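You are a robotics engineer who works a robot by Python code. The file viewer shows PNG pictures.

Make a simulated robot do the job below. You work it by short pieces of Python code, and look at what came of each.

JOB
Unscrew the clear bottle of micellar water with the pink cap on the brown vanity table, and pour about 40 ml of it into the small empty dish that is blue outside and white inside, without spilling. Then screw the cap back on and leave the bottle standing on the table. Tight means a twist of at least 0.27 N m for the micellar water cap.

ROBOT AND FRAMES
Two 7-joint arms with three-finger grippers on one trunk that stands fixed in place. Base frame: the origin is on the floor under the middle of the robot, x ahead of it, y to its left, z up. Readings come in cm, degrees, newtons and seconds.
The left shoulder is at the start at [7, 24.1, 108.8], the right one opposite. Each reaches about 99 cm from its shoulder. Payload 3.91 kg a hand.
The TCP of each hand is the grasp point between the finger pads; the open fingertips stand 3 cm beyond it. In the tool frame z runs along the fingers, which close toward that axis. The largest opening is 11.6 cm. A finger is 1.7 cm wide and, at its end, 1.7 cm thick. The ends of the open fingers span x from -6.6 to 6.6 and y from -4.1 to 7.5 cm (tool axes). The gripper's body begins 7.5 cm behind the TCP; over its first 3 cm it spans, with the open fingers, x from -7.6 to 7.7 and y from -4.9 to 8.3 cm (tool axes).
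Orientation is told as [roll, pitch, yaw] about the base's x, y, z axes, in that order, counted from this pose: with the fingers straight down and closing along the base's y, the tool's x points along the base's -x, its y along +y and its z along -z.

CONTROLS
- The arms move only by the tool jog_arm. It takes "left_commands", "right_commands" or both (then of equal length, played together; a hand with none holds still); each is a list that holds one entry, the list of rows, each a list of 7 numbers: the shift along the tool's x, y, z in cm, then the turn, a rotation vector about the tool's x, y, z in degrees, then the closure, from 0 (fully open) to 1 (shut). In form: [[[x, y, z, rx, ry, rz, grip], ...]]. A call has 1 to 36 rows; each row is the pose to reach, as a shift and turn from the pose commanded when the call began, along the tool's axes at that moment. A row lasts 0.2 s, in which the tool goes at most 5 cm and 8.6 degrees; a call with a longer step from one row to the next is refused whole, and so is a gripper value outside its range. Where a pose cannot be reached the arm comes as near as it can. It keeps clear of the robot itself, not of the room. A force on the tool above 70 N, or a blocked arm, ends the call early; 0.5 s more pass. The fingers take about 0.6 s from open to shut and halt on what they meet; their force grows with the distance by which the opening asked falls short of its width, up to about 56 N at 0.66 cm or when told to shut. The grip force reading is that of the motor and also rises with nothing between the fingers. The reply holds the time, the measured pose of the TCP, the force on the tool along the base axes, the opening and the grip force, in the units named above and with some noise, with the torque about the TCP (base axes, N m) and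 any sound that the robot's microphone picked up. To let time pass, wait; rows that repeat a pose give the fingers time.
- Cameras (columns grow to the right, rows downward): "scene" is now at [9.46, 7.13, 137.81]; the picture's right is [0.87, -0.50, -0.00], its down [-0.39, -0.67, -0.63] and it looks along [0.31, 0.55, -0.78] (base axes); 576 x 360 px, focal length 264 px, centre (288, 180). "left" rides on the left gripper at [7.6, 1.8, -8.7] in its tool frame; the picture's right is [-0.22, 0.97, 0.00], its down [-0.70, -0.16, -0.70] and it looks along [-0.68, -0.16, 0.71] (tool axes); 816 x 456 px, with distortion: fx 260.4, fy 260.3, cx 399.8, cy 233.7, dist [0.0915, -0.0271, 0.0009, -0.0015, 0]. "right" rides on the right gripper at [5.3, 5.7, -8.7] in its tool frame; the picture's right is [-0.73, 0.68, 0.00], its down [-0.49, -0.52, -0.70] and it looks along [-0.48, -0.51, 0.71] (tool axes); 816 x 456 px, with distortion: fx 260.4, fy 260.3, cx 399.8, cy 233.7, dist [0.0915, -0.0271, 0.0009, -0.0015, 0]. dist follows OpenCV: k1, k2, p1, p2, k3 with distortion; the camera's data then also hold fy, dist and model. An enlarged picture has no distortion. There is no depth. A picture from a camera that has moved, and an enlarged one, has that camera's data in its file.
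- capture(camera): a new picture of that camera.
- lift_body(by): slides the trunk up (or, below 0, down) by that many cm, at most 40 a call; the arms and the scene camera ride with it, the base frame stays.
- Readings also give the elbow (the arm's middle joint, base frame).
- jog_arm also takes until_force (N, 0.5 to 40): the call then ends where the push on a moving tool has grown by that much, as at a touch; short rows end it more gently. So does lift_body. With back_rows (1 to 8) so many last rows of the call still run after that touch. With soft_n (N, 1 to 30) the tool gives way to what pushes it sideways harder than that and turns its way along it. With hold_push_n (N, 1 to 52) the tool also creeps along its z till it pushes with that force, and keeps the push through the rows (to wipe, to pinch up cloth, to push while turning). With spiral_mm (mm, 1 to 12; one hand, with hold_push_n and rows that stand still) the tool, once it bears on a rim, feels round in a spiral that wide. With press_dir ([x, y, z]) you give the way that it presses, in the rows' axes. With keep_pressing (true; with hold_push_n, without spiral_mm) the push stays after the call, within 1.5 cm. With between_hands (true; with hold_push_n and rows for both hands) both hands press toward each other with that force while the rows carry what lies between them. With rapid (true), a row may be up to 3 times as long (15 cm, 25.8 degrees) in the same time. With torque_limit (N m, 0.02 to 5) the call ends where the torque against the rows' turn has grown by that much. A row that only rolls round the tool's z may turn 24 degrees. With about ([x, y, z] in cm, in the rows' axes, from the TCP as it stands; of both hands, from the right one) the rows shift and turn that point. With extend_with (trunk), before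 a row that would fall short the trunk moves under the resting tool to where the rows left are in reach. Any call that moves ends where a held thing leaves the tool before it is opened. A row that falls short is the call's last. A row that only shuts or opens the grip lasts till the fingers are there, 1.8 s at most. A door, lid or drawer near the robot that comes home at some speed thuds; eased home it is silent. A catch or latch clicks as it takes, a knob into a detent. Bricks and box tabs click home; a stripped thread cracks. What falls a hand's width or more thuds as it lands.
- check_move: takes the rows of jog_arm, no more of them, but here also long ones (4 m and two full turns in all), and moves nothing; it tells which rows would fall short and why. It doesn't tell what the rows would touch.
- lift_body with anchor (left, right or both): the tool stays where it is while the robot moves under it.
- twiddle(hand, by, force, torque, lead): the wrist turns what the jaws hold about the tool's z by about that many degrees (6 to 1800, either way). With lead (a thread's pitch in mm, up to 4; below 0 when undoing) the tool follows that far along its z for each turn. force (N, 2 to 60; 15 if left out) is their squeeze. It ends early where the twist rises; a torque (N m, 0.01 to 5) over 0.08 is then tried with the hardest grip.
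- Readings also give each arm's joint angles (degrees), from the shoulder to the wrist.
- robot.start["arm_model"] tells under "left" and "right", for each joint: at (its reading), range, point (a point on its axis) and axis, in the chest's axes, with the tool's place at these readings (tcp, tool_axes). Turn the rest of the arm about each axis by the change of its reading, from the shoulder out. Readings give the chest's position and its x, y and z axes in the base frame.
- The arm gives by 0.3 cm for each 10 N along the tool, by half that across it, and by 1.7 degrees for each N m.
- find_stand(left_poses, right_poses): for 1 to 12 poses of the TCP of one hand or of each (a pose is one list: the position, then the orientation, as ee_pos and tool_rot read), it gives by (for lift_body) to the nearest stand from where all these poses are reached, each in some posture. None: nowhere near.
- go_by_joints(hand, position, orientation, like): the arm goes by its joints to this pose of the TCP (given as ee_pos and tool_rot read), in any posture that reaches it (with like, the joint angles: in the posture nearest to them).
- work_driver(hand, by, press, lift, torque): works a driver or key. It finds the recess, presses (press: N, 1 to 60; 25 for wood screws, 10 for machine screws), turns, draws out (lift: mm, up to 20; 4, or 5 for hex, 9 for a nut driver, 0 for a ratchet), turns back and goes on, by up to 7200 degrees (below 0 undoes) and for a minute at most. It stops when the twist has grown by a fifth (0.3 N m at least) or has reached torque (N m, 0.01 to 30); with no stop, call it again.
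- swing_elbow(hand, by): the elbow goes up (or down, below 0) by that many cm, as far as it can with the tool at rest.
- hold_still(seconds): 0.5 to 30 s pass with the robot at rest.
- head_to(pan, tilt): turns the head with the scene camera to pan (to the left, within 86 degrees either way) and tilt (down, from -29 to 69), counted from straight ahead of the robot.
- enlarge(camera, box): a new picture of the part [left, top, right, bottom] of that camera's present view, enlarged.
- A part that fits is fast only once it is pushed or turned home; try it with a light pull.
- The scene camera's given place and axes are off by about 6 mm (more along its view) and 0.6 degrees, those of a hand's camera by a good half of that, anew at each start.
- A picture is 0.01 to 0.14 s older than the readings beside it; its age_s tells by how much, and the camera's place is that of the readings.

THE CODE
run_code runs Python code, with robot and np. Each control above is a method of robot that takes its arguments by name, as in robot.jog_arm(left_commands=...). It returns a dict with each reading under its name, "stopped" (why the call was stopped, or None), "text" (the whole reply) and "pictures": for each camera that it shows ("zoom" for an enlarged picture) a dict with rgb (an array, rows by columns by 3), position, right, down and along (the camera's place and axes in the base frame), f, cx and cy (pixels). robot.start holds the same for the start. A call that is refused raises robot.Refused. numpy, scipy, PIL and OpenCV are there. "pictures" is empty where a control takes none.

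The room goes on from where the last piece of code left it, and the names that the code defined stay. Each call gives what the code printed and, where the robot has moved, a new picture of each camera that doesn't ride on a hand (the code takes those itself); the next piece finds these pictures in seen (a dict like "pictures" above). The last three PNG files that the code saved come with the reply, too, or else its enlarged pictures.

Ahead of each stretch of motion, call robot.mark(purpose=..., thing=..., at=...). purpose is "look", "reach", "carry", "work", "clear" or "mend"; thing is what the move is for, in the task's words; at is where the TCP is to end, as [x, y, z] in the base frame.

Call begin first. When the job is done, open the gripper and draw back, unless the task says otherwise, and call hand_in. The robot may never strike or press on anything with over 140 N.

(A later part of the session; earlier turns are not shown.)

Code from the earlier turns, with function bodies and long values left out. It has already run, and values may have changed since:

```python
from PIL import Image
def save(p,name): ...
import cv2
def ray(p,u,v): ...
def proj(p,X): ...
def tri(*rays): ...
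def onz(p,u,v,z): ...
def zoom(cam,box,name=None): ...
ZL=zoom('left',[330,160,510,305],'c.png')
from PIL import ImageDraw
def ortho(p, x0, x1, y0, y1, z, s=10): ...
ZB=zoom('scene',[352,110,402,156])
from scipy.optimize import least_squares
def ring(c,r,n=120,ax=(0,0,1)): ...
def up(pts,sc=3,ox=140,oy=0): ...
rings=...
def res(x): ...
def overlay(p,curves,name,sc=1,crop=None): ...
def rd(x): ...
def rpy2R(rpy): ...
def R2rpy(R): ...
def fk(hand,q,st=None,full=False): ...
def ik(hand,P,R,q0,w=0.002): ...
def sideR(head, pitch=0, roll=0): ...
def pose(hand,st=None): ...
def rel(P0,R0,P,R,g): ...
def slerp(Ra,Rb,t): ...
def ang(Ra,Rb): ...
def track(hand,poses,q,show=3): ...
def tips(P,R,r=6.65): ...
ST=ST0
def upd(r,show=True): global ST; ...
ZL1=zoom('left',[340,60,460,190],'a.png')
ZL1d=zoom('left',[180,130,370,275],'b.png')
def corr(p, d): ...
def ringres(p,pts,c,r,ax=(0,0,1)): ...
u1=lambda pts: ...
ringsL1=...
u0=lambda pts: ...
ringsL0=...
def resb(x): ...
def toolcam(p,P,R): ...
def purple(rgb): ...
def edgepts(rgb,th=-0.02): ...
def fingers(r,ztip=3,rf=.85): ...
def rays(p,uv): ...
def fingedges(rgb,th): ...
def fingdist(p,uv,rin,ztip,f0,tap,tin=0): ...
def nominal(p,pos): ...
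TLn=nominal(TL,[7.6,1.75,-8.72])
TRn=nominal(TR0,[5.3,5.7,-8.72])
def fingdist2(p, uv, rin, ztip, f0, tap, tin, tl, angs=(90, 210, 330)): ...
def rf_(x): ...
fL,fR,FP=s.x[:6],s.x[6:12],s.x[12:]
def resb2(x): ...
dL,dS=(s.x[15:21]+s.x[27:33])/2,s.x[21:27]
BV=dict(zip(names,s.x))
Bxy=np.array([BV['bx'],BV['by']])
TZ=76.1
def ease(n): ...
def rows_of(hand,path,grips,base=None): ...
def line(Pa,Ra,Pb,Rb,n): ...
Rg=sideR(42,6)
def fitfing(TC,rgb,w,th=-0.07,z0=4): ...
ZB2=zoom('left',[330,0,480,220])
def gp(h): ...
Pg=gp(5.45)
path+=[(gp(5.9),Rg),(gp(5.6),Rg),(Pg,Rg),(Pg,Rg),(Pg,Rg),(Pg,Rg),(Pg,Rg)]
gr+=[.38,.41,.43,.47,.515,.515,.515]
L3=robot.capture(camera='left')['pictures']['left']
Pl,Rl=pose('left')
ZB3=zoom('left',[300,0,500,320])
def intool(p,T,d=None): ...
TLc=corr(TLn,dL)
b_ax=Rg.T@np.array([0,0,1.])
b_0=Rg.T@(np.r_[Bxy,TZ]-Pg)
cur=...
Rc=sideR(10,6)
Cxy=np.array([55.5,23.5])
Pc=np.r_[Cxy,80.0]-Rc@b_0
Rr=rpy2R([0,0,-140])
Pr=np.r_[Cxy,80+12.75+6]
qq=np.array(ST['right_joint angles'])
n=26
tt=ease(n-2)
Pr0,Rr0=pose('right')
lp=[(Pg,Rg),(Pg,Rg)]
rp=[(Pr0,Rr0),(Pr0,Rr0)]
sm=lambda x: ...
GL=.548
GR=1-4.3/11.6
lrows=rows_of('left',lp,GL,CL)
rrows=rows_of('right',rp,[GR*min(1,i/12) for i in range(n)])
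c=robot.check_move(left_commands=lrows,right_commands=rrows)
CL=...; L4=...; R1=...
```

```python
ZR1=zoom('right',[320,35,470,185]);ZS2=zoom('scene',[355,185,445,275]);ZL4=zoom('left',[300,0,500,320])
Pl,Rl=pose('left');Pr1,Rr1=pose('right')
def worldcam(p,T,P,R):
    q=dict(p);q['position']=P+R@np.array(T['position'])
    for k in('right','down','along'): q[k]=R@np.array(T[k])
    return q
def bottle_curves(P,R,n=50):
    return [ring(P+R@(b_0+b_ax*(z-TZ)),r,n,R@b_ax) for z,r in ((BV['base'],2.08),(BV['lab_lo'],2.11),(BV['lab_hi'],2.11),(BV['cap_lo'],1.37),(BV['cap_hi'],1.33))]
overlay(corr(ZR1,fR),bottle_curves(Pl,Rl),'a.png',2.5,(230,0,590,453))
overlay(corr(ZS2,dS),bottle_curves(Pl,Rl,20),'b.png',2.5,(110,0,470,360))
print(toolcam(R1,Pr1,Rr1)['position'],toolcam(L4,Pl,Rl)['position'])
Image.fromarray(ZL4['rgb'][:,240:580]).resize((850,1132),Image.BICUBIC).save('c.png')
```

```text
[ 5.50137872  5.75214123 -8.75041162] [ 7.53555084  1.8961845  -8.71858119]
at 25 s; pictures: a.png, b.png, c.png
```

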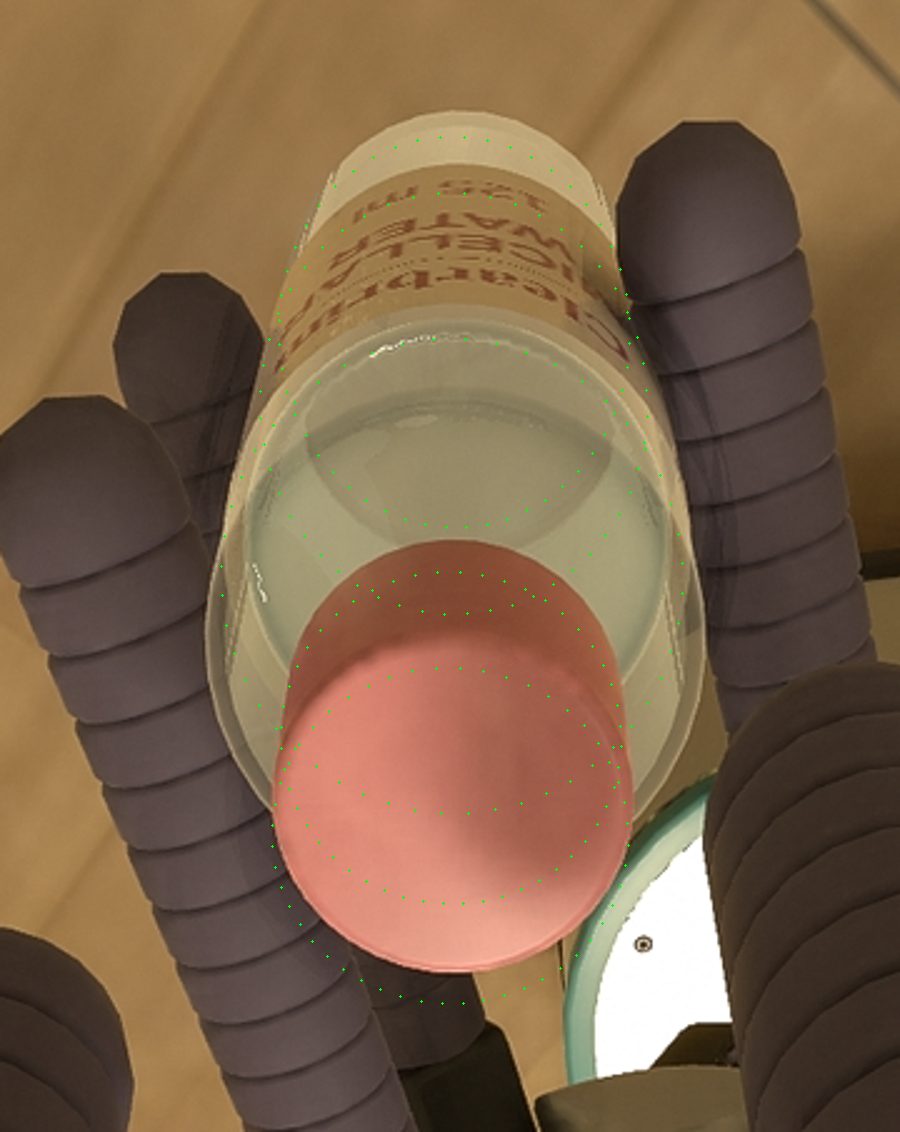

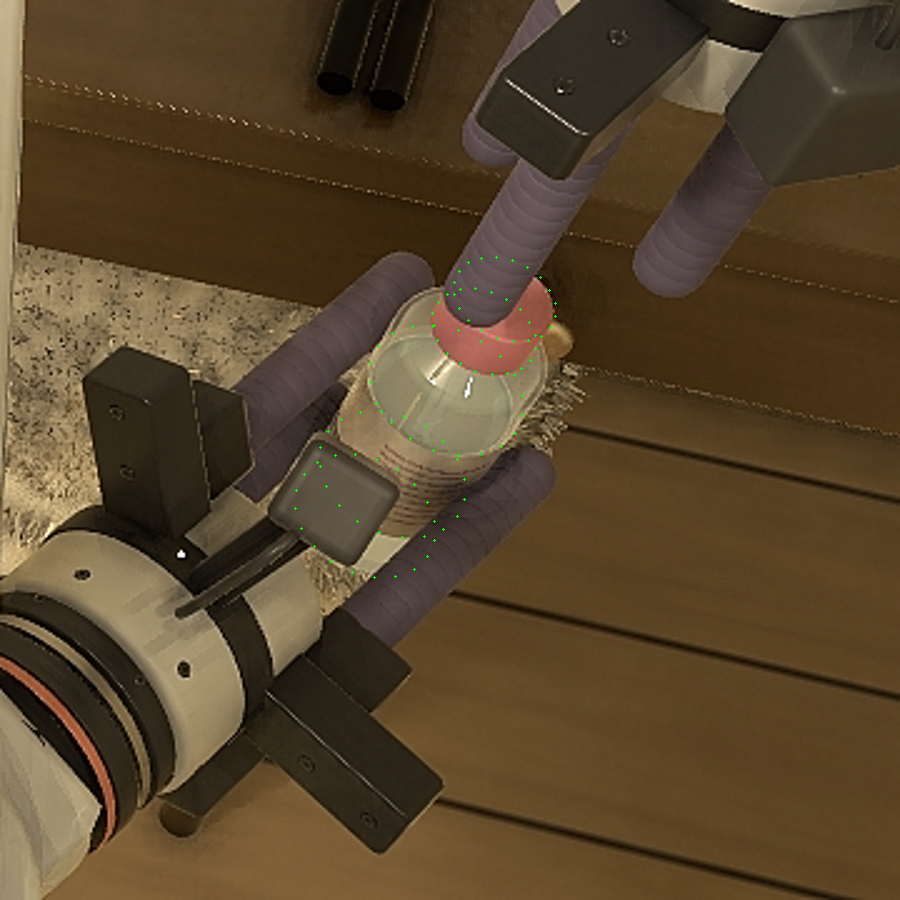

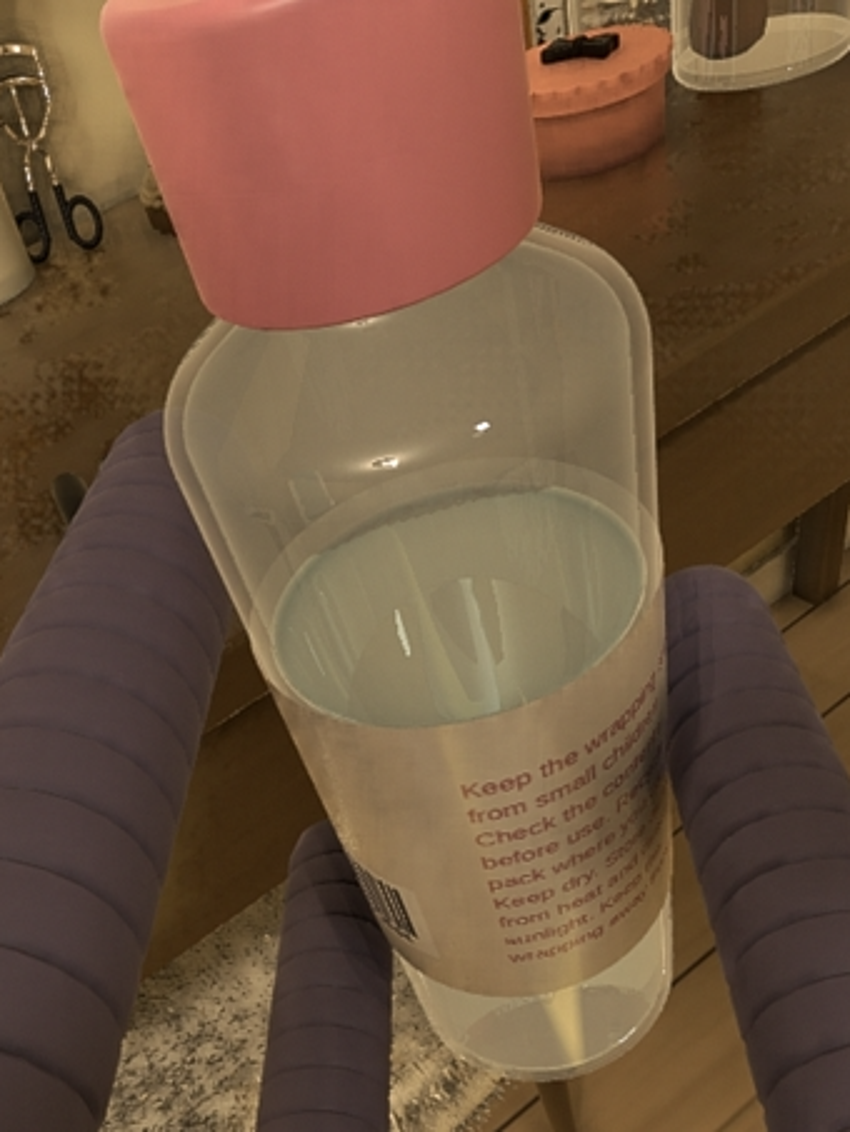

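```python
u4=lambda p:up(p,2.5,240,0);ur=lambda p:up(p,2.5,230,0);u2=lambda p:up(p,2.5,250,0)
ringsL4={'cap_lo':u4([(205,305),(235,324),(285,329),(350,322),(420,302),(490,268),(530,235),(541,205)]),
'lab_hi':u4([(263,665),(290,703),(340,724),(410,728),(490,714),(560,688),(620,645),(660,585),(500,457),(420,467),(330,505),(580,465),(640,505)]),
'lab_lo':u4([(400,952),(440,980),(500,997),(570,988),(630,955),(670,895)]),
'base':u4([(425,1025),(470,1065),(540,1081),(610,1063),(660,1020)]),
'liq':u4([(273,635),(300,570),(370,520),(460,492),(560,489),(620,520),(644,570)])}
ringsR1={'cap_hi':ur([(274,800),(295,890),(360,953),(455,973),(550,948),(615,880),(633,800)]),
'cap_lo':ur([(295,655),(340,585),(400,549),(455,540),(520,552),(580,597),(618,665)]),
'base':ur([(335,178),(390,128),(465,111),(545,128),(598,180)]),
'lab_lo':ur([(312,235),(370,185),(465,164),(560,190),(615,245)])}
ringsL2={'cap_lo':u2([(220,210),(250,224),(310,221),(380,204),(440,175),(470,148)]),
'lab_hi':u2([(243,545),(280,570),(350,575),(440,561),(520,530),(570,490),(583,450),(470,397),(400,405),(320,437)]),
'lab_lo':u2([(345,888),(390,913),(450,918),(520,903),(580,870),(617,825)]),
'base':u2([(380,1012),(420,1047),(490,1059),(560,1040),(610,1003),(629,960)]),
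'liq':u2([(253,540),(290,490),(360,455),(450,432),(530,428),(568,460)])}
def snap(p,pts,w=2.0):
    g=cv2.GaussianBlur(p['rgb'].astype(np.float32),(0,0),.8)
    from scipy.ndimage import map_coordinates as mc
    gx=cv2.Sobel(g,cv2.CV_32F,1,0);gy=cv2.Sobel(g,cv2.CV_32F,0,1);out=[]
    Jxx=cv2.GaussianBlur((gx*gx).sum(2),(0,0),2);Jyy=cv2.GaussianBlur((gy*gy).sum(2),(0,0),2);Jxy=cv2.GaussianBlur((gx*gy).sum(2),(0,0),2);M=np.sqrt((gx*gx+gy*gy).sum(2))
    for u,v in pts:
        i,j=int(round(v)),int(round(u));a=.5*np.arctan2(2*Jxy[i,j],Jxx[i,j]-Jyy[i,j]);t=np.linspace(-w,w,21)
        m=mc(M,[v+t*np.sin(a),u+t*np.cos(a)],order=3,mode='nearest');k=m.argmax()
        out.append((u+t[k]*np.cos(a),v+t[k]*np.sin(a)) if 0<k<20 else (u,v))
    return out
VW={}
for nm,p,rg in (('S',ZB,rings),('L0',ZL,ringsL0),('L1',ZL1,ringsL1),('L2',ZB2,ringsL2),('L4',ZL4,ringsL4),('R1',ZR1,ringsR1)):
    VW[nm]=(p,{k:snap(p,v) for k,v in rg.items()})
nm2=['bx','by','bz','lab_lo','lab_hi','liq','cap_lo','cap_hi','R','Ri','Rc','Rb','Rt','cx','cy','cz','tx','ty']
def resb3(x):
    v=dict(zip(nm2,x));dL_,dR_,dS_=x[18:24],x[24:30],x[30:36];ex=x[36:].reshape(-1,3);out=[]
    rs=dict(base=v['Rb'],lab_lo=v['R'],lab_hi=v['R'],liq=v['Ri'],cap_lo=v['Rc'],cap_hi=v['Rt']);v['base']=0
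    for i,(nm,(p,rg)) in enumerate(VW.items()):
        pc=corr(p,{'S':dS_,'L':dL_,'R':dR_}[nm[0]]);pc['position']=pc['position']+ex[i]
        if nm in('L4','R1'): o=np.array([v['cx'],v['cy'],v['cz']]);ax=np.array([v['tx'],v['ty'],1]);ax/=np.linalg.norm(ax)
        else: o=np.array([v['bx'],v['by'],v['bz']]);ax=np.array([0,0,1.])
        for k,pp in rg.items(): out+=list(ringres(pc,pp,o+ax*v[k],rs[k],ax)/.8)
    out+=list((dL_-fL)/np.array([.1,.1,.2,.2,.2,.2]))+list((dR_-fR)/np.array([.1,.1,.2,.2,.2,.2]))+list(dS_/np.array([.35,.35,.6,.35,.35,.35]))+list(ex.ravel()/.05)
    # the bottle did not move much on gripping
    out+=list((Pc+Rc@Rg.T@(np.array([v['bx'],v['by'],v['bz']])-Pg)-[v['cx'],v['cy'],v['cz']])/np.array([.15,.15,.08]))
    return np.array(out)
x0=np.r_[65.7,48.4,76.2,2.7,7.75,7.55,10.95,12.6,2.1,1.9,1.36,2.05,1.33,55.5,23.5,80.1,0,0,fL,fR,dS,np.zeros(18)]
s=least_squares(resb3,x0,x_scale=.1,loss='soft_l1',max_nfev=40)
BW=dict(zip(nm2,s.x));print({k:round(float(v),3) for k,v in BW.items()})
print('dL',s.x[18:24].round(2),'dR',s.x[24:30].round(2),'dS',s.x[30:36].round(2),np.sqrt(np.mean(s.fun**2)));print(s.x[36:].reshape(-1,3).round(2))
print(np.sqrt(np.diag(np.linalg.inv(s.jac.T@s.jac)))[:18].round(3))
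dL3,dR3,dS3=s.x[18:24],s.x[24:30],s.x[30:36]
c=robot.capture(camera='right');print(c.keys(),c['text'][:300])
print(R1['position'],c['pictures']['right']['position'],Pr+Rr@np.array([5.32,5.71,-8.72]))
print(L4['position'],Pc+Rc@np.array([7.6,1.75,-8.72]))
```

```text
{'bx': 65.978, 'by': 48.522, 'bz': 75.944, 'lab_lo': 2.836, 'lab_hi': 7.88, 'liq': 7.637, 'cap_lo': 11.073, 'cap_hi': 12.804, 'R': 2.156, 'Ri': 1.937, 'Rc': 1.35, 'Rb': 2.09, 'Rt': 1.355, 'cx': 55.922, 'cy': 23.489, 'cz': 79.827, 'tx': -0.004, 'ty': 0.001}
dL [ 0.08 -0.2   0.54 -0.08  0.24 -0.16] dR [ 0.09  0.08  0.53  0.04 -0.1   0.13] dS [ 0.01 -0.02 -1.51 -0.09 -0.06  0.13] 0.9066349230612156
[[-0.   -0.    0.  ]
 [ 0.    0.01 -0.  ]
 [ 0.01  0.02 -0.01]
 [-0.   -0.02  0.  ]
 [-0.01  0.01  0.  ]
 [ 0.   -0.01  0.  ]]
[0.11  0.05  0.119 0.031 0.043 0.045 0.057 0.062 0.012 0.014 0.01  0.016
 0.011 0.086 0.069 0.111 0.002 0.002]
dict_keys(['stopped', 'text', 'taken', 'pictures']) taken
[ 63.26  22.47 107.68] [ 63.26  22.47 107.68] [ 63.24567369  22.54551631 107.47      ]
[47.44 21.18 93.92] [47.28792847 21.27011173 93.98257168]
at 25 s; pictures: none, as the robot has not moved
```

```python
def campose(p,hand):
    T=TLn if hand=='left' else TRn
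    pos=np.array([7.6,1.75,-8.72]) if hand=='left' else np.array([5.32,5.71,-8.72])
    a=np.arctan2(pos[1],pos[0]);rad=np.array([np.cos(a),np.sin(a),0]);zt=np.array([0,0,1.])
    M=np.stack([np.cross(zt,rad),-.714*rad-.70*zt,-.70*rad+.714*zt],1);U,_,Vt=np.linalg.svd(M);M=U@Vt
    W=np.stack([p['right'],p['down'],p['along']],1);U,_,Vt=np.linalg.svd(W);W=U@Vt
    R=W@M.T;return np.array(p['position'])-R@pos,R
Pa,Ra=campose(R1,'right');print(Pa,R2rpy(Ra));print(campose(L4,'left')[0],Pc,ang(campose(L4,'left')[1],Rc))
CR=(Pa,Rr)
Pk=np.array([55.85,23.5,93.5])
path=[]
for t in ease(7):
    P=Pa+(Pk-Pa)*t;P[:2]=Pa[:2]+(Pk-Pa)[:2]*min(1,t*3);path.append((P,Rr))
GRc=1-2.2/11.6
gr=[GR]*6+[GR+.03,GR+.08,GR+.12,GRc,GRc,GRc,GRc,GRc];path+=[(Pk,Rr)]*7
robot.mark(purpose='reach',thing='pink cap',at=[float(v) for v in Pk])
upd(robot.jog_arm(right_commands=rows_of('right',path,gr,CR)))
CR=(Pk,Rr)
R2=robot.capture(camera='right')['pictures']['right'];save(R2,'a.png')
L5=robot.capture(camera='left')['pictures']['left'];save(L5,'b.png')
print(campose(R2,'right')[0],campose(L5,'left')[0])
```

```text
[55.52353461 23.42380603 98.9517552 ] [ 6.04347850e-02  2.39908854e-02 -1.40029784e+02]
[54.93099567 24.27147647 85.48266292] [54.74217706 24.36149345 85.51271708] 0.2535896259365164
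time: 28.6
left_ee_pos: [54.87, 24.36, 85.53]
left_tool_rot: [-1.8, 84.2, -171.8]
left_wrist_force: [-0.9, -1.8, -0.4]
left_mean force: [-0.95, -1.88, -1.0]
left_torque: [0.15, -0.06, -0.06]
left_grip_width: 5.86
left_grip_force: 52.4
left_joint angles: [88.9, 27.0, 22.8, 118.1, -65.5, 135.8, 100.0]
left_elbow: [40.39, 39.83, 120.88]
right_ee_pos: [55.72, 23.42, 93.53]
right_tool_rot: [-0.1, 0.2, -139.8]
right_wrist_force: [1.2, 2.4, -0.1]
right_mean force: [1.02, 1.72, -0.02]
right_torque: [0.03, -0.03, 0.05]
right_grip_width: 2.55
right_grip_force: 27.0
right_joint angles: [99.3, -15.7, 64.1, 63.6, 88.2, 81.8, 9.7]
right_elbow: [41.51, -11.38, 129.08]
right joints allow a turn about the tool's z of: [160.0, -180.0]
trunk travel left (down, up): [-78.5, 5.5]
chest position: [0.55, 0.33, 124.51]
chest axes: [[1.0, 0.0, -0.0043], [0.0, 1.0, -0.0018], [0.0043, 0.0018, 1.0]]
head pan, tilt: [60.1, 50.7]
stopped: None
[55.76100307 23.46936112 93.43574945] [54.84489403 24.16413538 85.58337203]
at 29 s; pictures: scene, a.png, b.png
```

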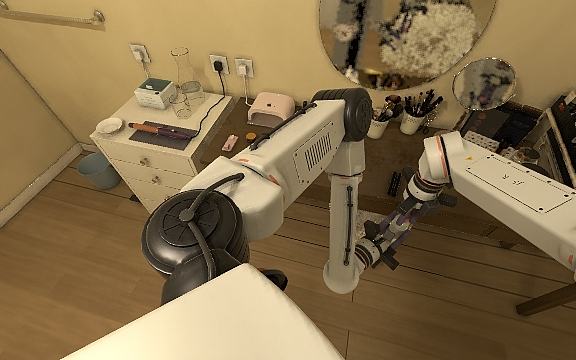

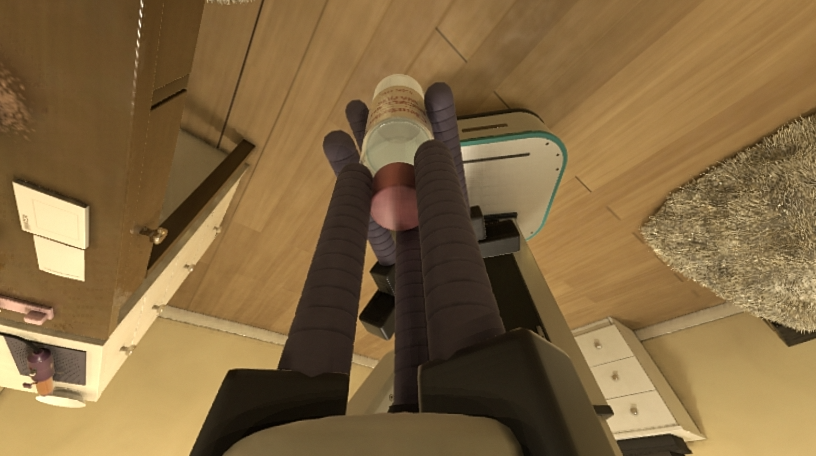

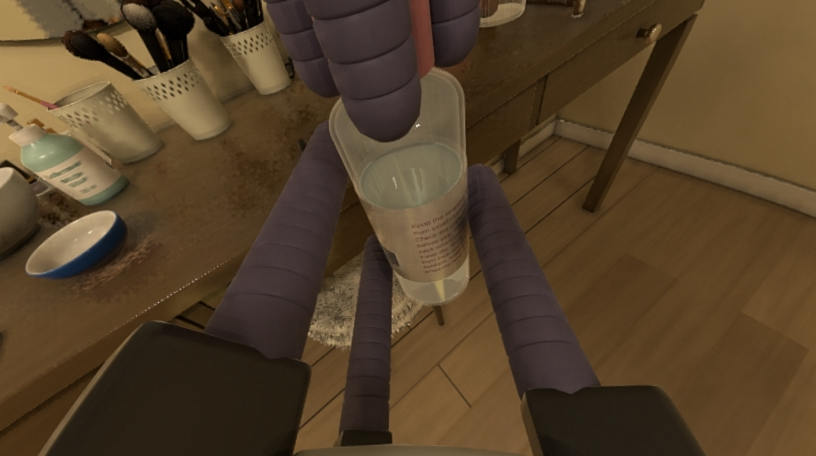

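```python
robot.mark(purpose='work',thing='pink cap',at=[float(Pk[0]),float(Pk[1]),float(Pk[2]+.5)])
r=upd(robot.twiddle(hand='right',by=-900,force=30,torque=1.0,lead=-3))
R3=robot.capture(camera='right')['pictures']['right'];save(R3,'a.png')
L6=robot.capture(camera='left')['pictures']['left'];save(L6,'b.png')
print(campose(R3,'right')[0],campose(L6,'left')[0])
```

```text
time: 62.4
left_ee_pos: [54.91, 24.36, 85.59]
left_tool_rot: [-1.4, 84.4, -171.2]
left_wrist_force: [-0.9, 0.0, -1.2]
left_torque: [-0.02, -0.01, -0.01]
left_grip_width: 5.8
left_grip_force: 50.7
left_joint angles: [88.9, 27.0, 23.0, 118.1, -65.4, 136.0, 99.8]
left_elbow: [40.45, 39.79, 121.13]
right_ee_pos: [55.74, 23.67, 94.36]
right_tool_rot: [-0.1, 0.2, 19.9]
right_wrist_force: [0.7, -0.9, 0.7]
right_torque: [-0.01, 0.01, 0.0]
right_grip_width: 2.52
right_grip_force: 55.8
right_joint angles: [97.9, -15.1, 67.6, 63.0, 83.7, 85.8, -151.2]
right_elbow: [41.58, -11.52, 128.36]
trunk travel left (down, up): [-78.3, 5.7]
chest position: [0.55, 0.32, 124.51]
chest axes: [[1.0, 0.0, -0.0043], [0.0, 1.0, -0.0018], [0.0043, 0.0018, 1.0]]
head pan, tilt: [60.1, 50.7]
fingers rolled: -520.0
strokes: 4
stopped: it has come off its thread and is still held
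stopped: it has come off its thread and is still held
[55.84794215 23.53210723 94.37202193] [54.88817459 24.33703143 85.61326779]
at 62 s; pictures: scene, a.png, b.png
```

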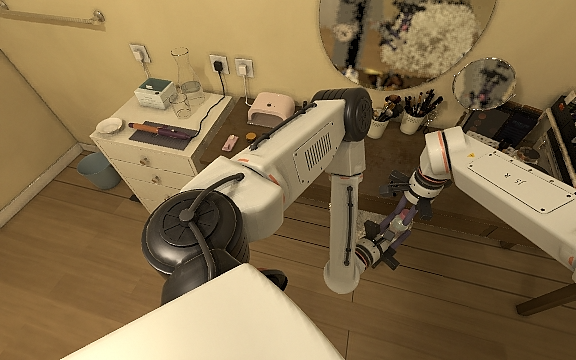

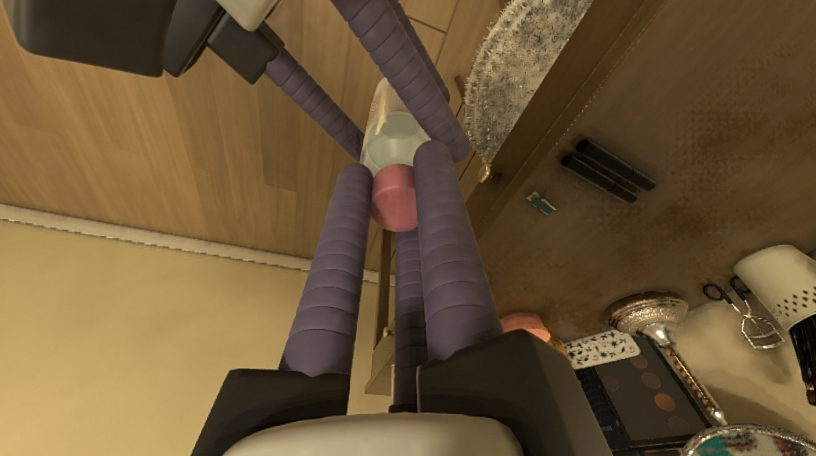

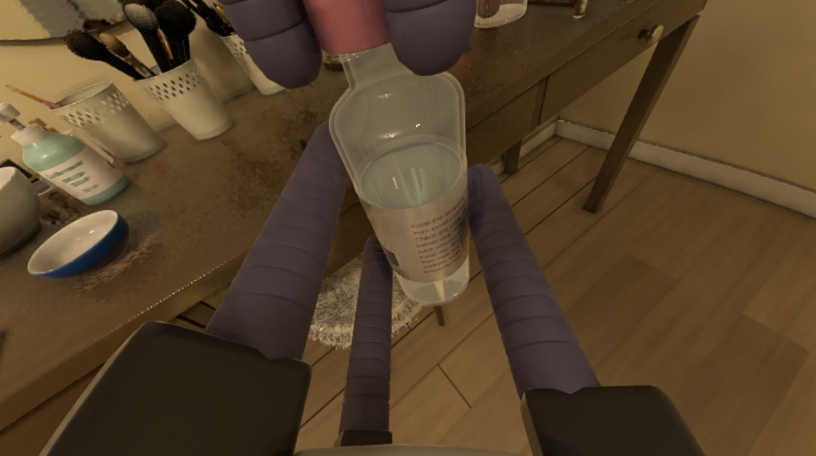

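```python
Poff=(pose('right')[0]+campose(R3,'right')[0])/2;Roff=campose(R3,'right')[1]
print(Poff,R2rpy(Roff))
robot.mark(purpose='work',thing='pink cap',at=[float(Poff[0]),float(Poff[1]),float(Poff[2]+5)])
rows=[[[0,0,-5*float(t),0,0,0,1.0] for t in (.04,.14,.3,.55,.8,.95,1)]]
upd(robot.jog_arm(right_commands=rows))
R4=robot.capture(camera='right')['pictures']['right']
L7=robot.capture(camera='left')['pictures']['left']
ZL7=zoom('left',[300,0,500,160]);ZR4=zoom('right',[320,35,470,235]);ZS7=zoom('scene',[370,195,435,260])
Image.fromarray(ZL7['rgb'][:,110:700]).resize((1180,906),Image.BICUBIC).save('a.png')
Image.fromarray(ZR4['rgb'][:,240:580]).resize((850,1132),Image.BICUBIC).save('b.png')
Image.fromarray(ZS7['rgb'][:,108:468]).resize((900,900),Image.BICUBIC).save('c.png')
```

```text
[55.79397107 23.60105361 94.36601096] [-0.05147812  0.24980437 19.82246056]
time: 64.1
left_ee_pos: [54.91, 24.36, 85.59]
left_tool_rot: [-2.1, 84.3, -171.8]
left_wrist_force: [-0.2, -0.1, -1.3]
left_torque: [0.02, 0.0, -0.01]
left_grip_width: 5.8
left_grip_force: 50.7
left_joint angles: [88.9, 27.0, 23.0, 118.1, -65.3, 135.9, 99.8]
left_elbow: [40.45, 39.79, 121.13]
right_ee_pos: [55.91, 23.57, 99.41]
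right_tool_rot: [0.0, 0.2, 19.9]
right_wrist_force: [-0.2, 0.5, 0.6]
right_torque: [0.01, -0.02, 0.0]
right_grip_width: 2.52
right_grip_force: 55.7
right_joint angles: [102.4, -14.1, 69.9, 64.2, 85.1, 89.6, -152.9]
right_elbow: [41.7, -11.99, 130.83]
right joints allow a turn about the tool's z of: [330.0, -20.0]
trunk travel left (down, up): [-78.3, 5.7]
chest position: [0.54, 0.32, 124.51]
chest axes: [[1.0, 0.0, -0.0043], [0.0, 1.0, -0.0017], [0.0043, 0.0017, 1.0]]
head pan, tilt: [60.1, 50.7]
stopped: None
at 64 s; pictures: scene, a.png, b.png, c.png
```

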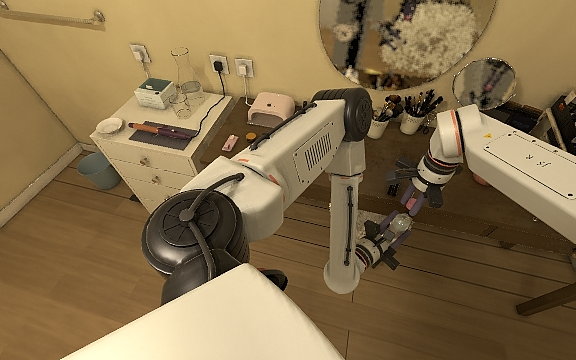

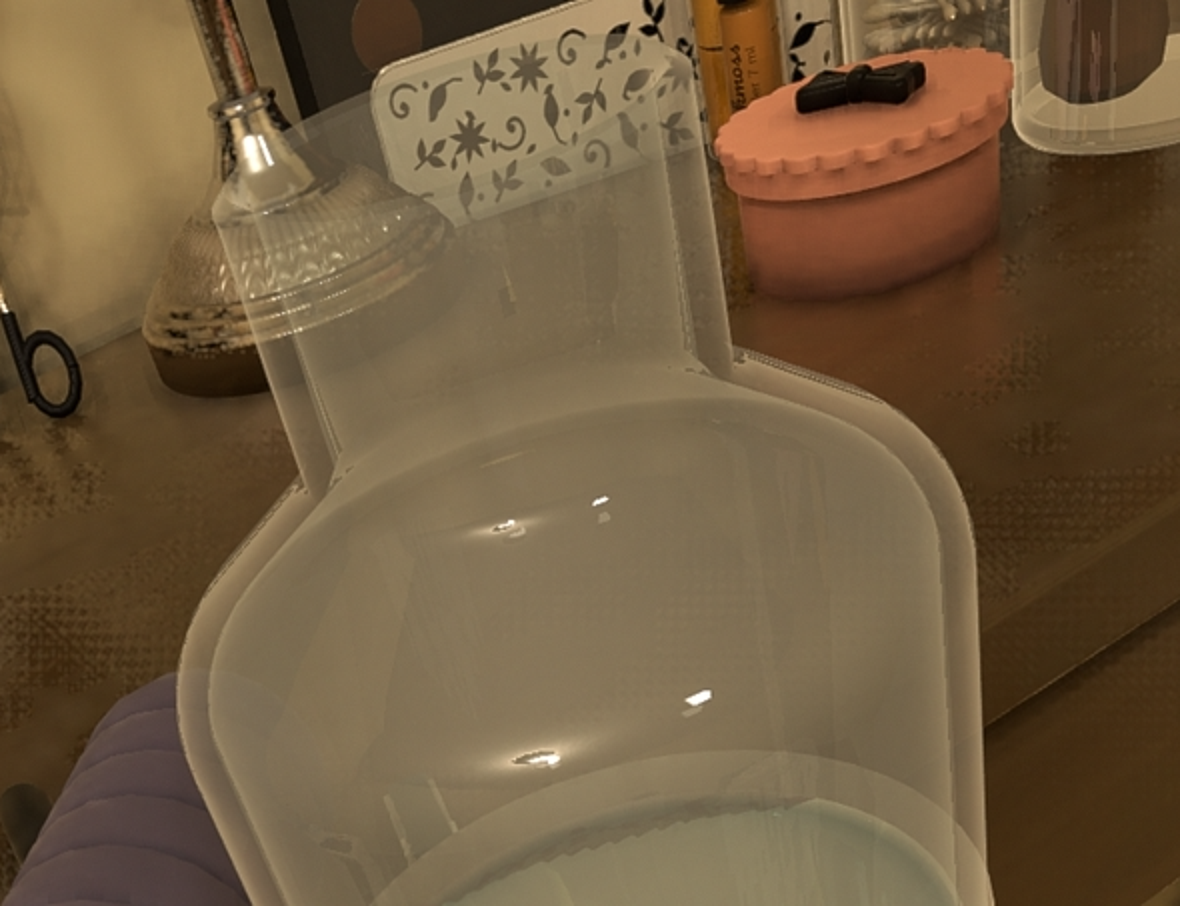

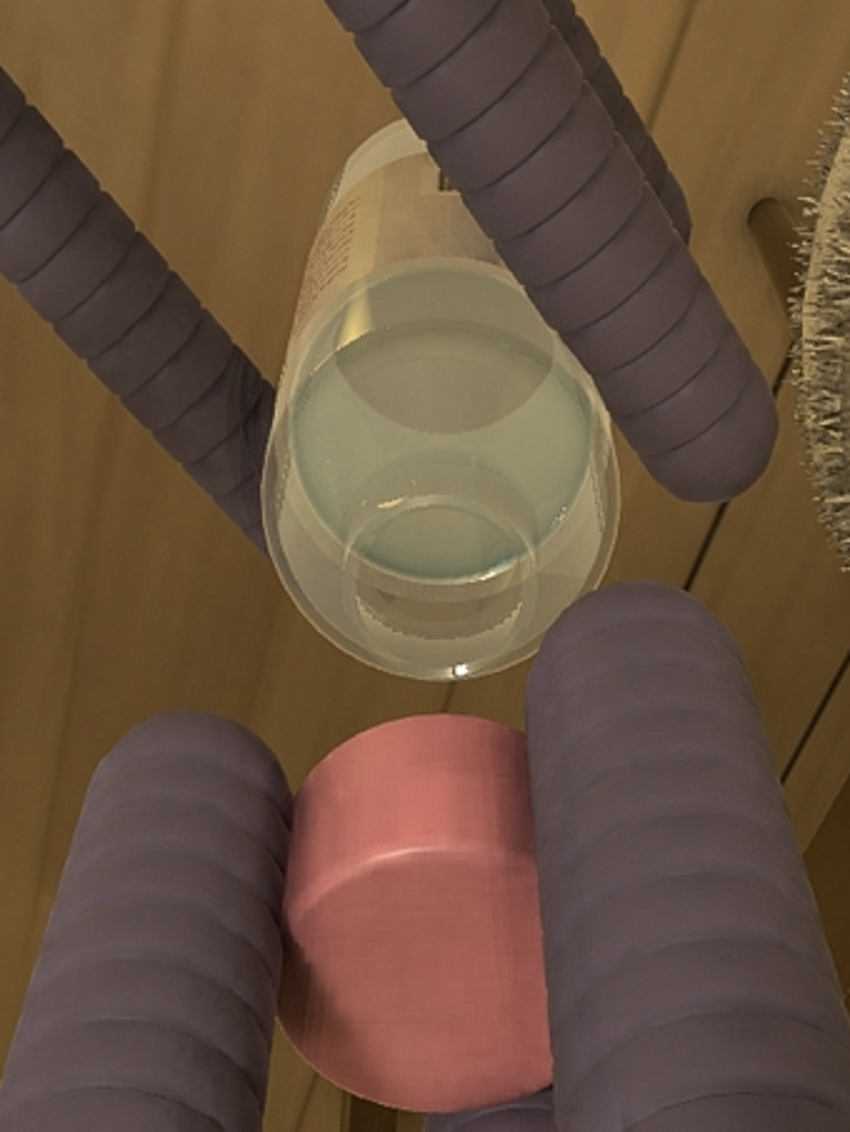

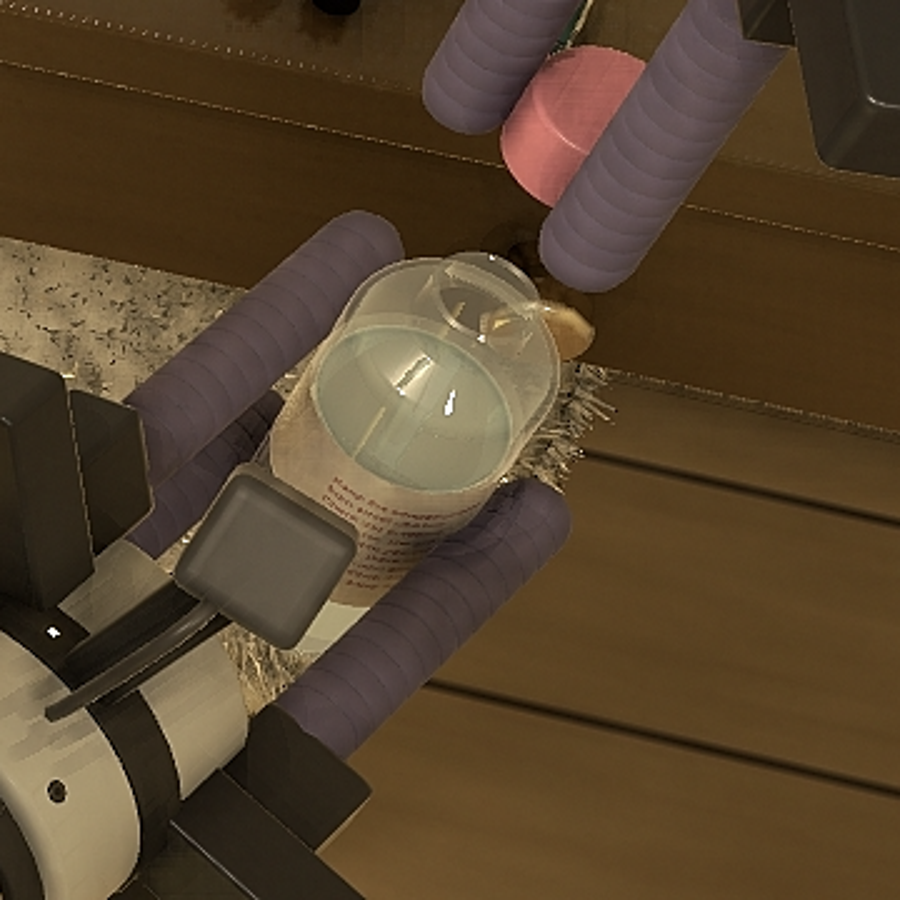

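```python
Pl4,Rl4=campose(L4,'left')
b_0=Rl4.T@(np.array([BW['cx'],BW['cy'],BW['cz']])-Pl4);b_ax=Rl4.T@np.array([BW['tx'],BW['ty'],1]);b_ax/=np.linalg.norm(b_ax);print(b_0,b_ax)
TL4=toolcam(corr(L4,dL3),Pl4,Rl4)
p7=intool(ZL7,TL4);u7=lambda p:up(p,2,110,0)
outer=u7([(222,235),(245,310),(275,400),(302,487),(260,530),(215,580),(188,630),(177,690),(185,760),(220,845),(700,100),(715,200),(731,335),(790,363),(880,400),(940,450),(970,520),(978,620),(985,780)])
inner=u7([(295,335),(325,420),(260,565),(222,630),(209,700),(220,770),(260,860),(660,130),(680,300),(830,415),(900,460),(935,520),(945,650),(953,800)])
hs=np.linspace(7,13,601)
def env(p,pts):
    d=rays(p,pts);o=np.array(p['position'])-b_0;out=[]
    for dd in d:
        t=(hs-o@b_ax)/(dd@b_ax);X=o+t[:,None]*dd;out.append(np.linalg.norm(X-hs[:,None]*b_ax,axis=1))
    return np.array(out)
Eo,Ei=env(p7,snap(ZL7,outer)),env(p7,snap(ZL7,inner))
print('outer min',[(round(hs[e.argmin()],2),round(e.min(),2)) for e in Eo])
print('inner min',[(round(hs[e.argmin()],2),round(e.min(),2)) for e in Ei])
im=Image.new('RGB',(1200,600),'white');dr=ImageDraw.Draw(im)
for h in range(7,14): dr.line([((h-7)*200,0),((h-7)*200,600)],fill=(200,200,200));dr.text(((h-7)*200+2,2),str(h),fill=0)
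for r_ in (.5,1,1.5,2,2.5): dr.line([(0,600-r_*200),(1200,600-r_*200)],fill=(200,200,200));dr.text((2,600-r_*200),str(r_),fill=0)
for EE,c in((Eo,(255,0,0)),(Ei,(0,0,255))):
    for e in EE: dr.line([((h-7)*200,600-v*200) for h,v in zip(hs,e) if v<3.2],fill=c)
im.save('a.png')
overlay(p7,[ring(b_0+b_ax*h,r,70,b_ax) for h,r in ((12.55,1.15),(12.55,.97),(11.05,.97),(BW['lab_hi'],BW['R']),(BW['liq'],BW['Ri']))],'b.png',2,(110,0,700,453))
Pl7,Rl7=campose(L7,'left')
overlay(corr(ZR4,dR3),[ring(Pl7+Rl7@(b_0+b_ax*h),r,50,Rl7@b_ax) for h,r in ((12.55,1.15),(12.55,.97),(BW['liq'],BW['Ri']))],'c.png',4,(320,100,510,300))
```

```text
[-5.54402094  0.93712264  1.40246755] [ 0.9945552  -0.00106596 -0.10420563]
outer min [(np.float64(12.04), np.float64(1.03)), (np.float64(11.76), np.float64(1.04)), (np.float64(11.39), np.float64(1.04)), (np.float64(11.01), np.float64(1.05)), (np.float64(10.9), np.float64(1.31)), (np.float64(10.79), np.float64(1.6)), (np.float64(10.63), np.float64(1.82)), (np.float64(10.4), np.float64(1.99)), (np.float64(10.07), np.float64(2.08)), (np.float64(9.58), np.float64(2.11)), (np.float64(12.0), np.float64(1.08)), (np.float64(11.64), np.float64(1.09)), (np.float64(11.11), np.float64(1.08)), (np.float64(10.95), np.float64(1.34)), (np.float64(10.74), np.float64(1.73)), (np.float64(10.48), np.float64(1.98)), (np.float64(10.16), np.float64(2.11)), (np.float64(9.65), np.float64(2.13)), (np.float64(8.74), np.float64(2.13))]
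inner min [(np.float64(11.61), np.float64(0.85)), (np.float64(11.24), np.float64(0.85)), (np.float64(10.74), np.float64(1.36)), (np.float64(10.56), np.float64(1.66)), (np.float64(10.28), np.float64(1.86)), (np.float64(9.94), np.float64(1.95)), (np.float64(9.39), np.float64(1.95)), (np.float64(11.93), np.float64(0.91)), (np.float64(11.29), np.float64(0.88)), (np.float64(10.7), np.float64(1.5)), (np.float64(10.46), np.float64(1.8)), (np.float64(10.17), np.float64(1.95)), (np.float64(9.5), np.float64(1.96)), (np.float64(8.61), np.float64(1.95))]
at 64 s; pictures: a.png, b.png, c.png
```

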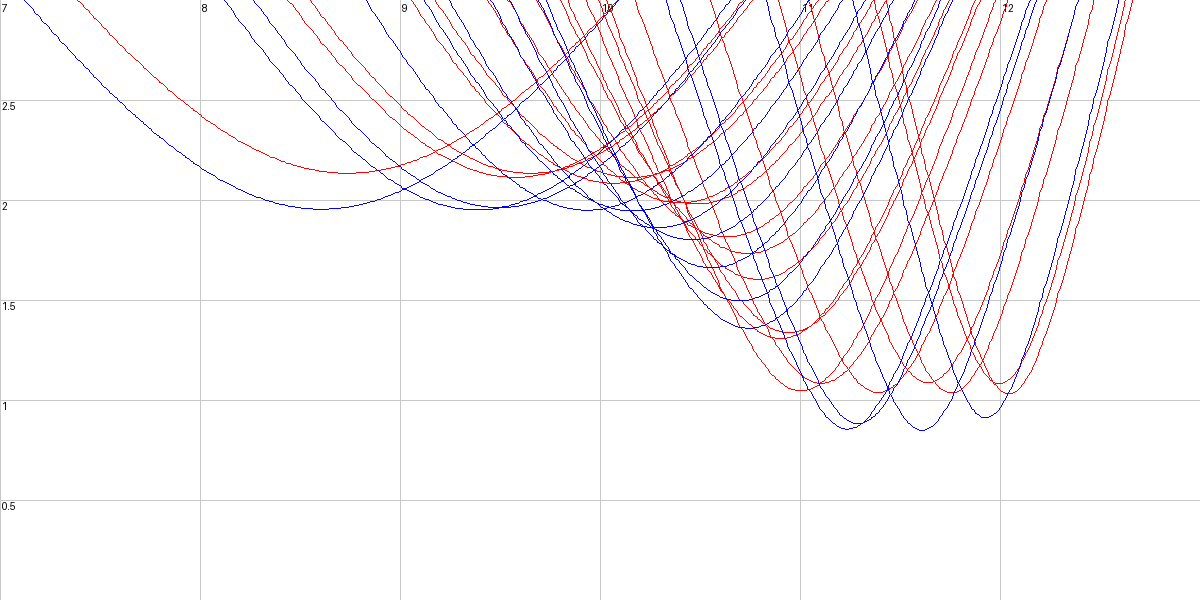

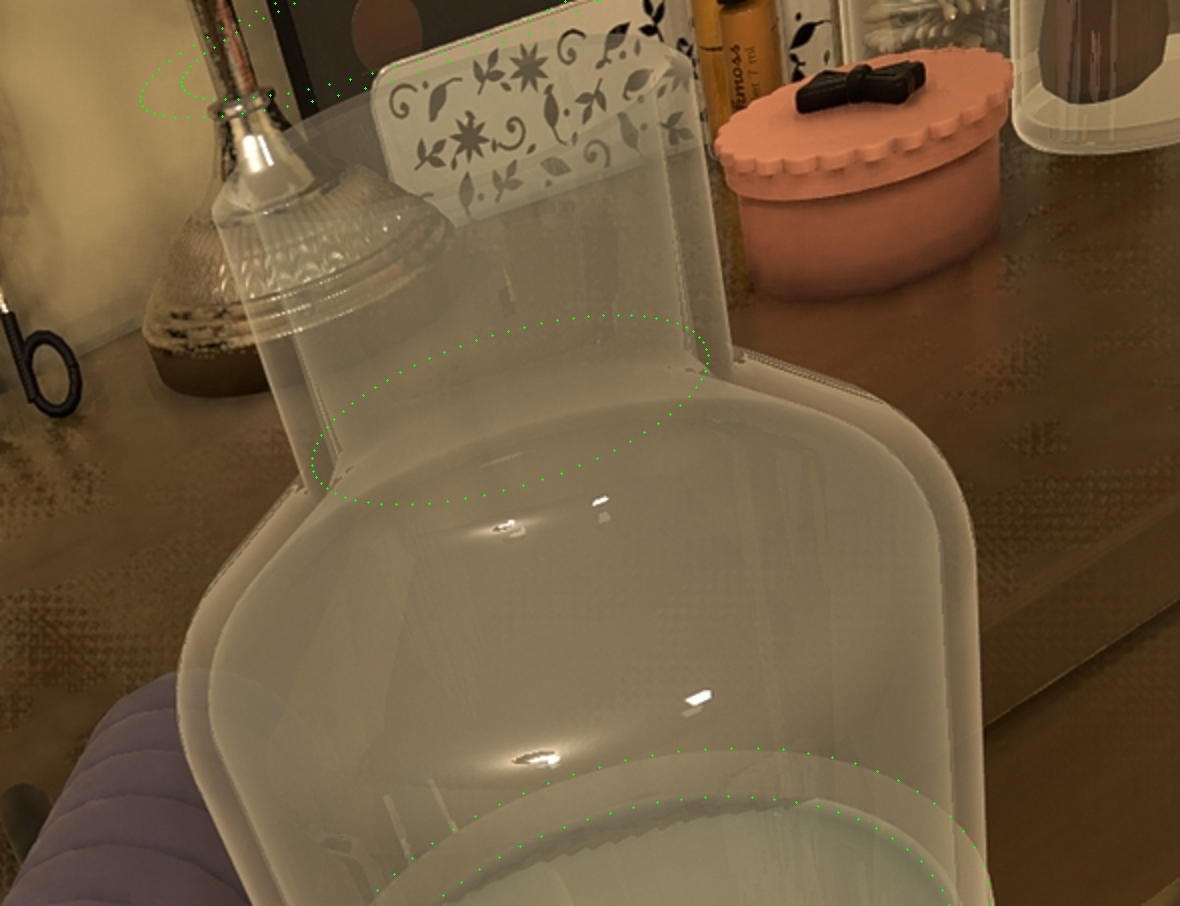

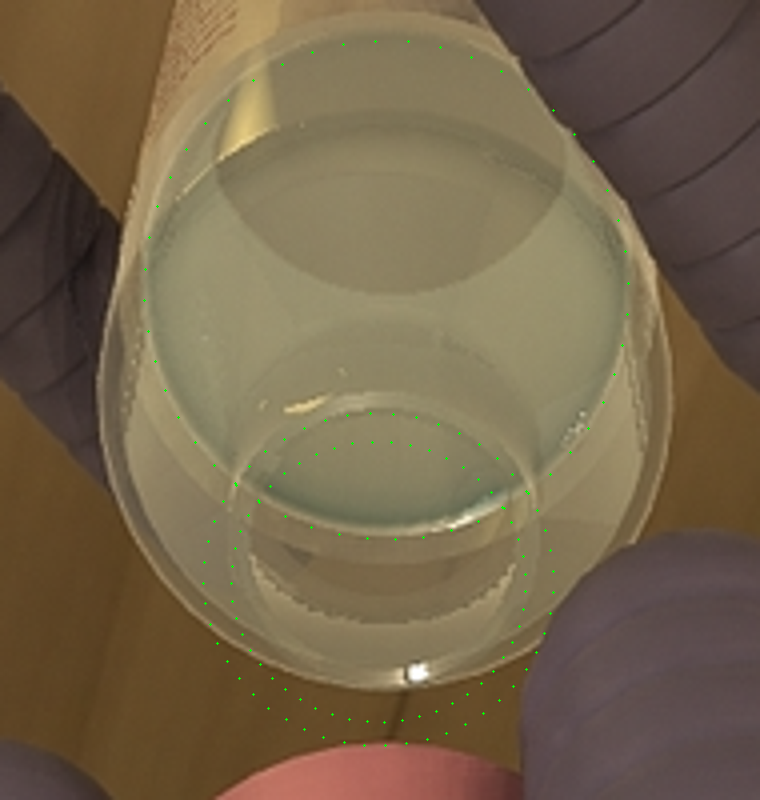

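```python
ZD7=zoom('left',[10,190,150,300],'a.png')
ZS8=zoom('scene',[150,60,400,216])
Image.fromarray(L3['rgb'][160:300,140:300]).resize((960,840),Image.BICUBIC).save('b.png')
Image.fromarray(ZL1d['rgb'][20:220,390:630]).resize((960,800),Image.BICUBIC).save('c.png')
```

```text
at 64 s; pictures: a.png, b.png, c.png
```

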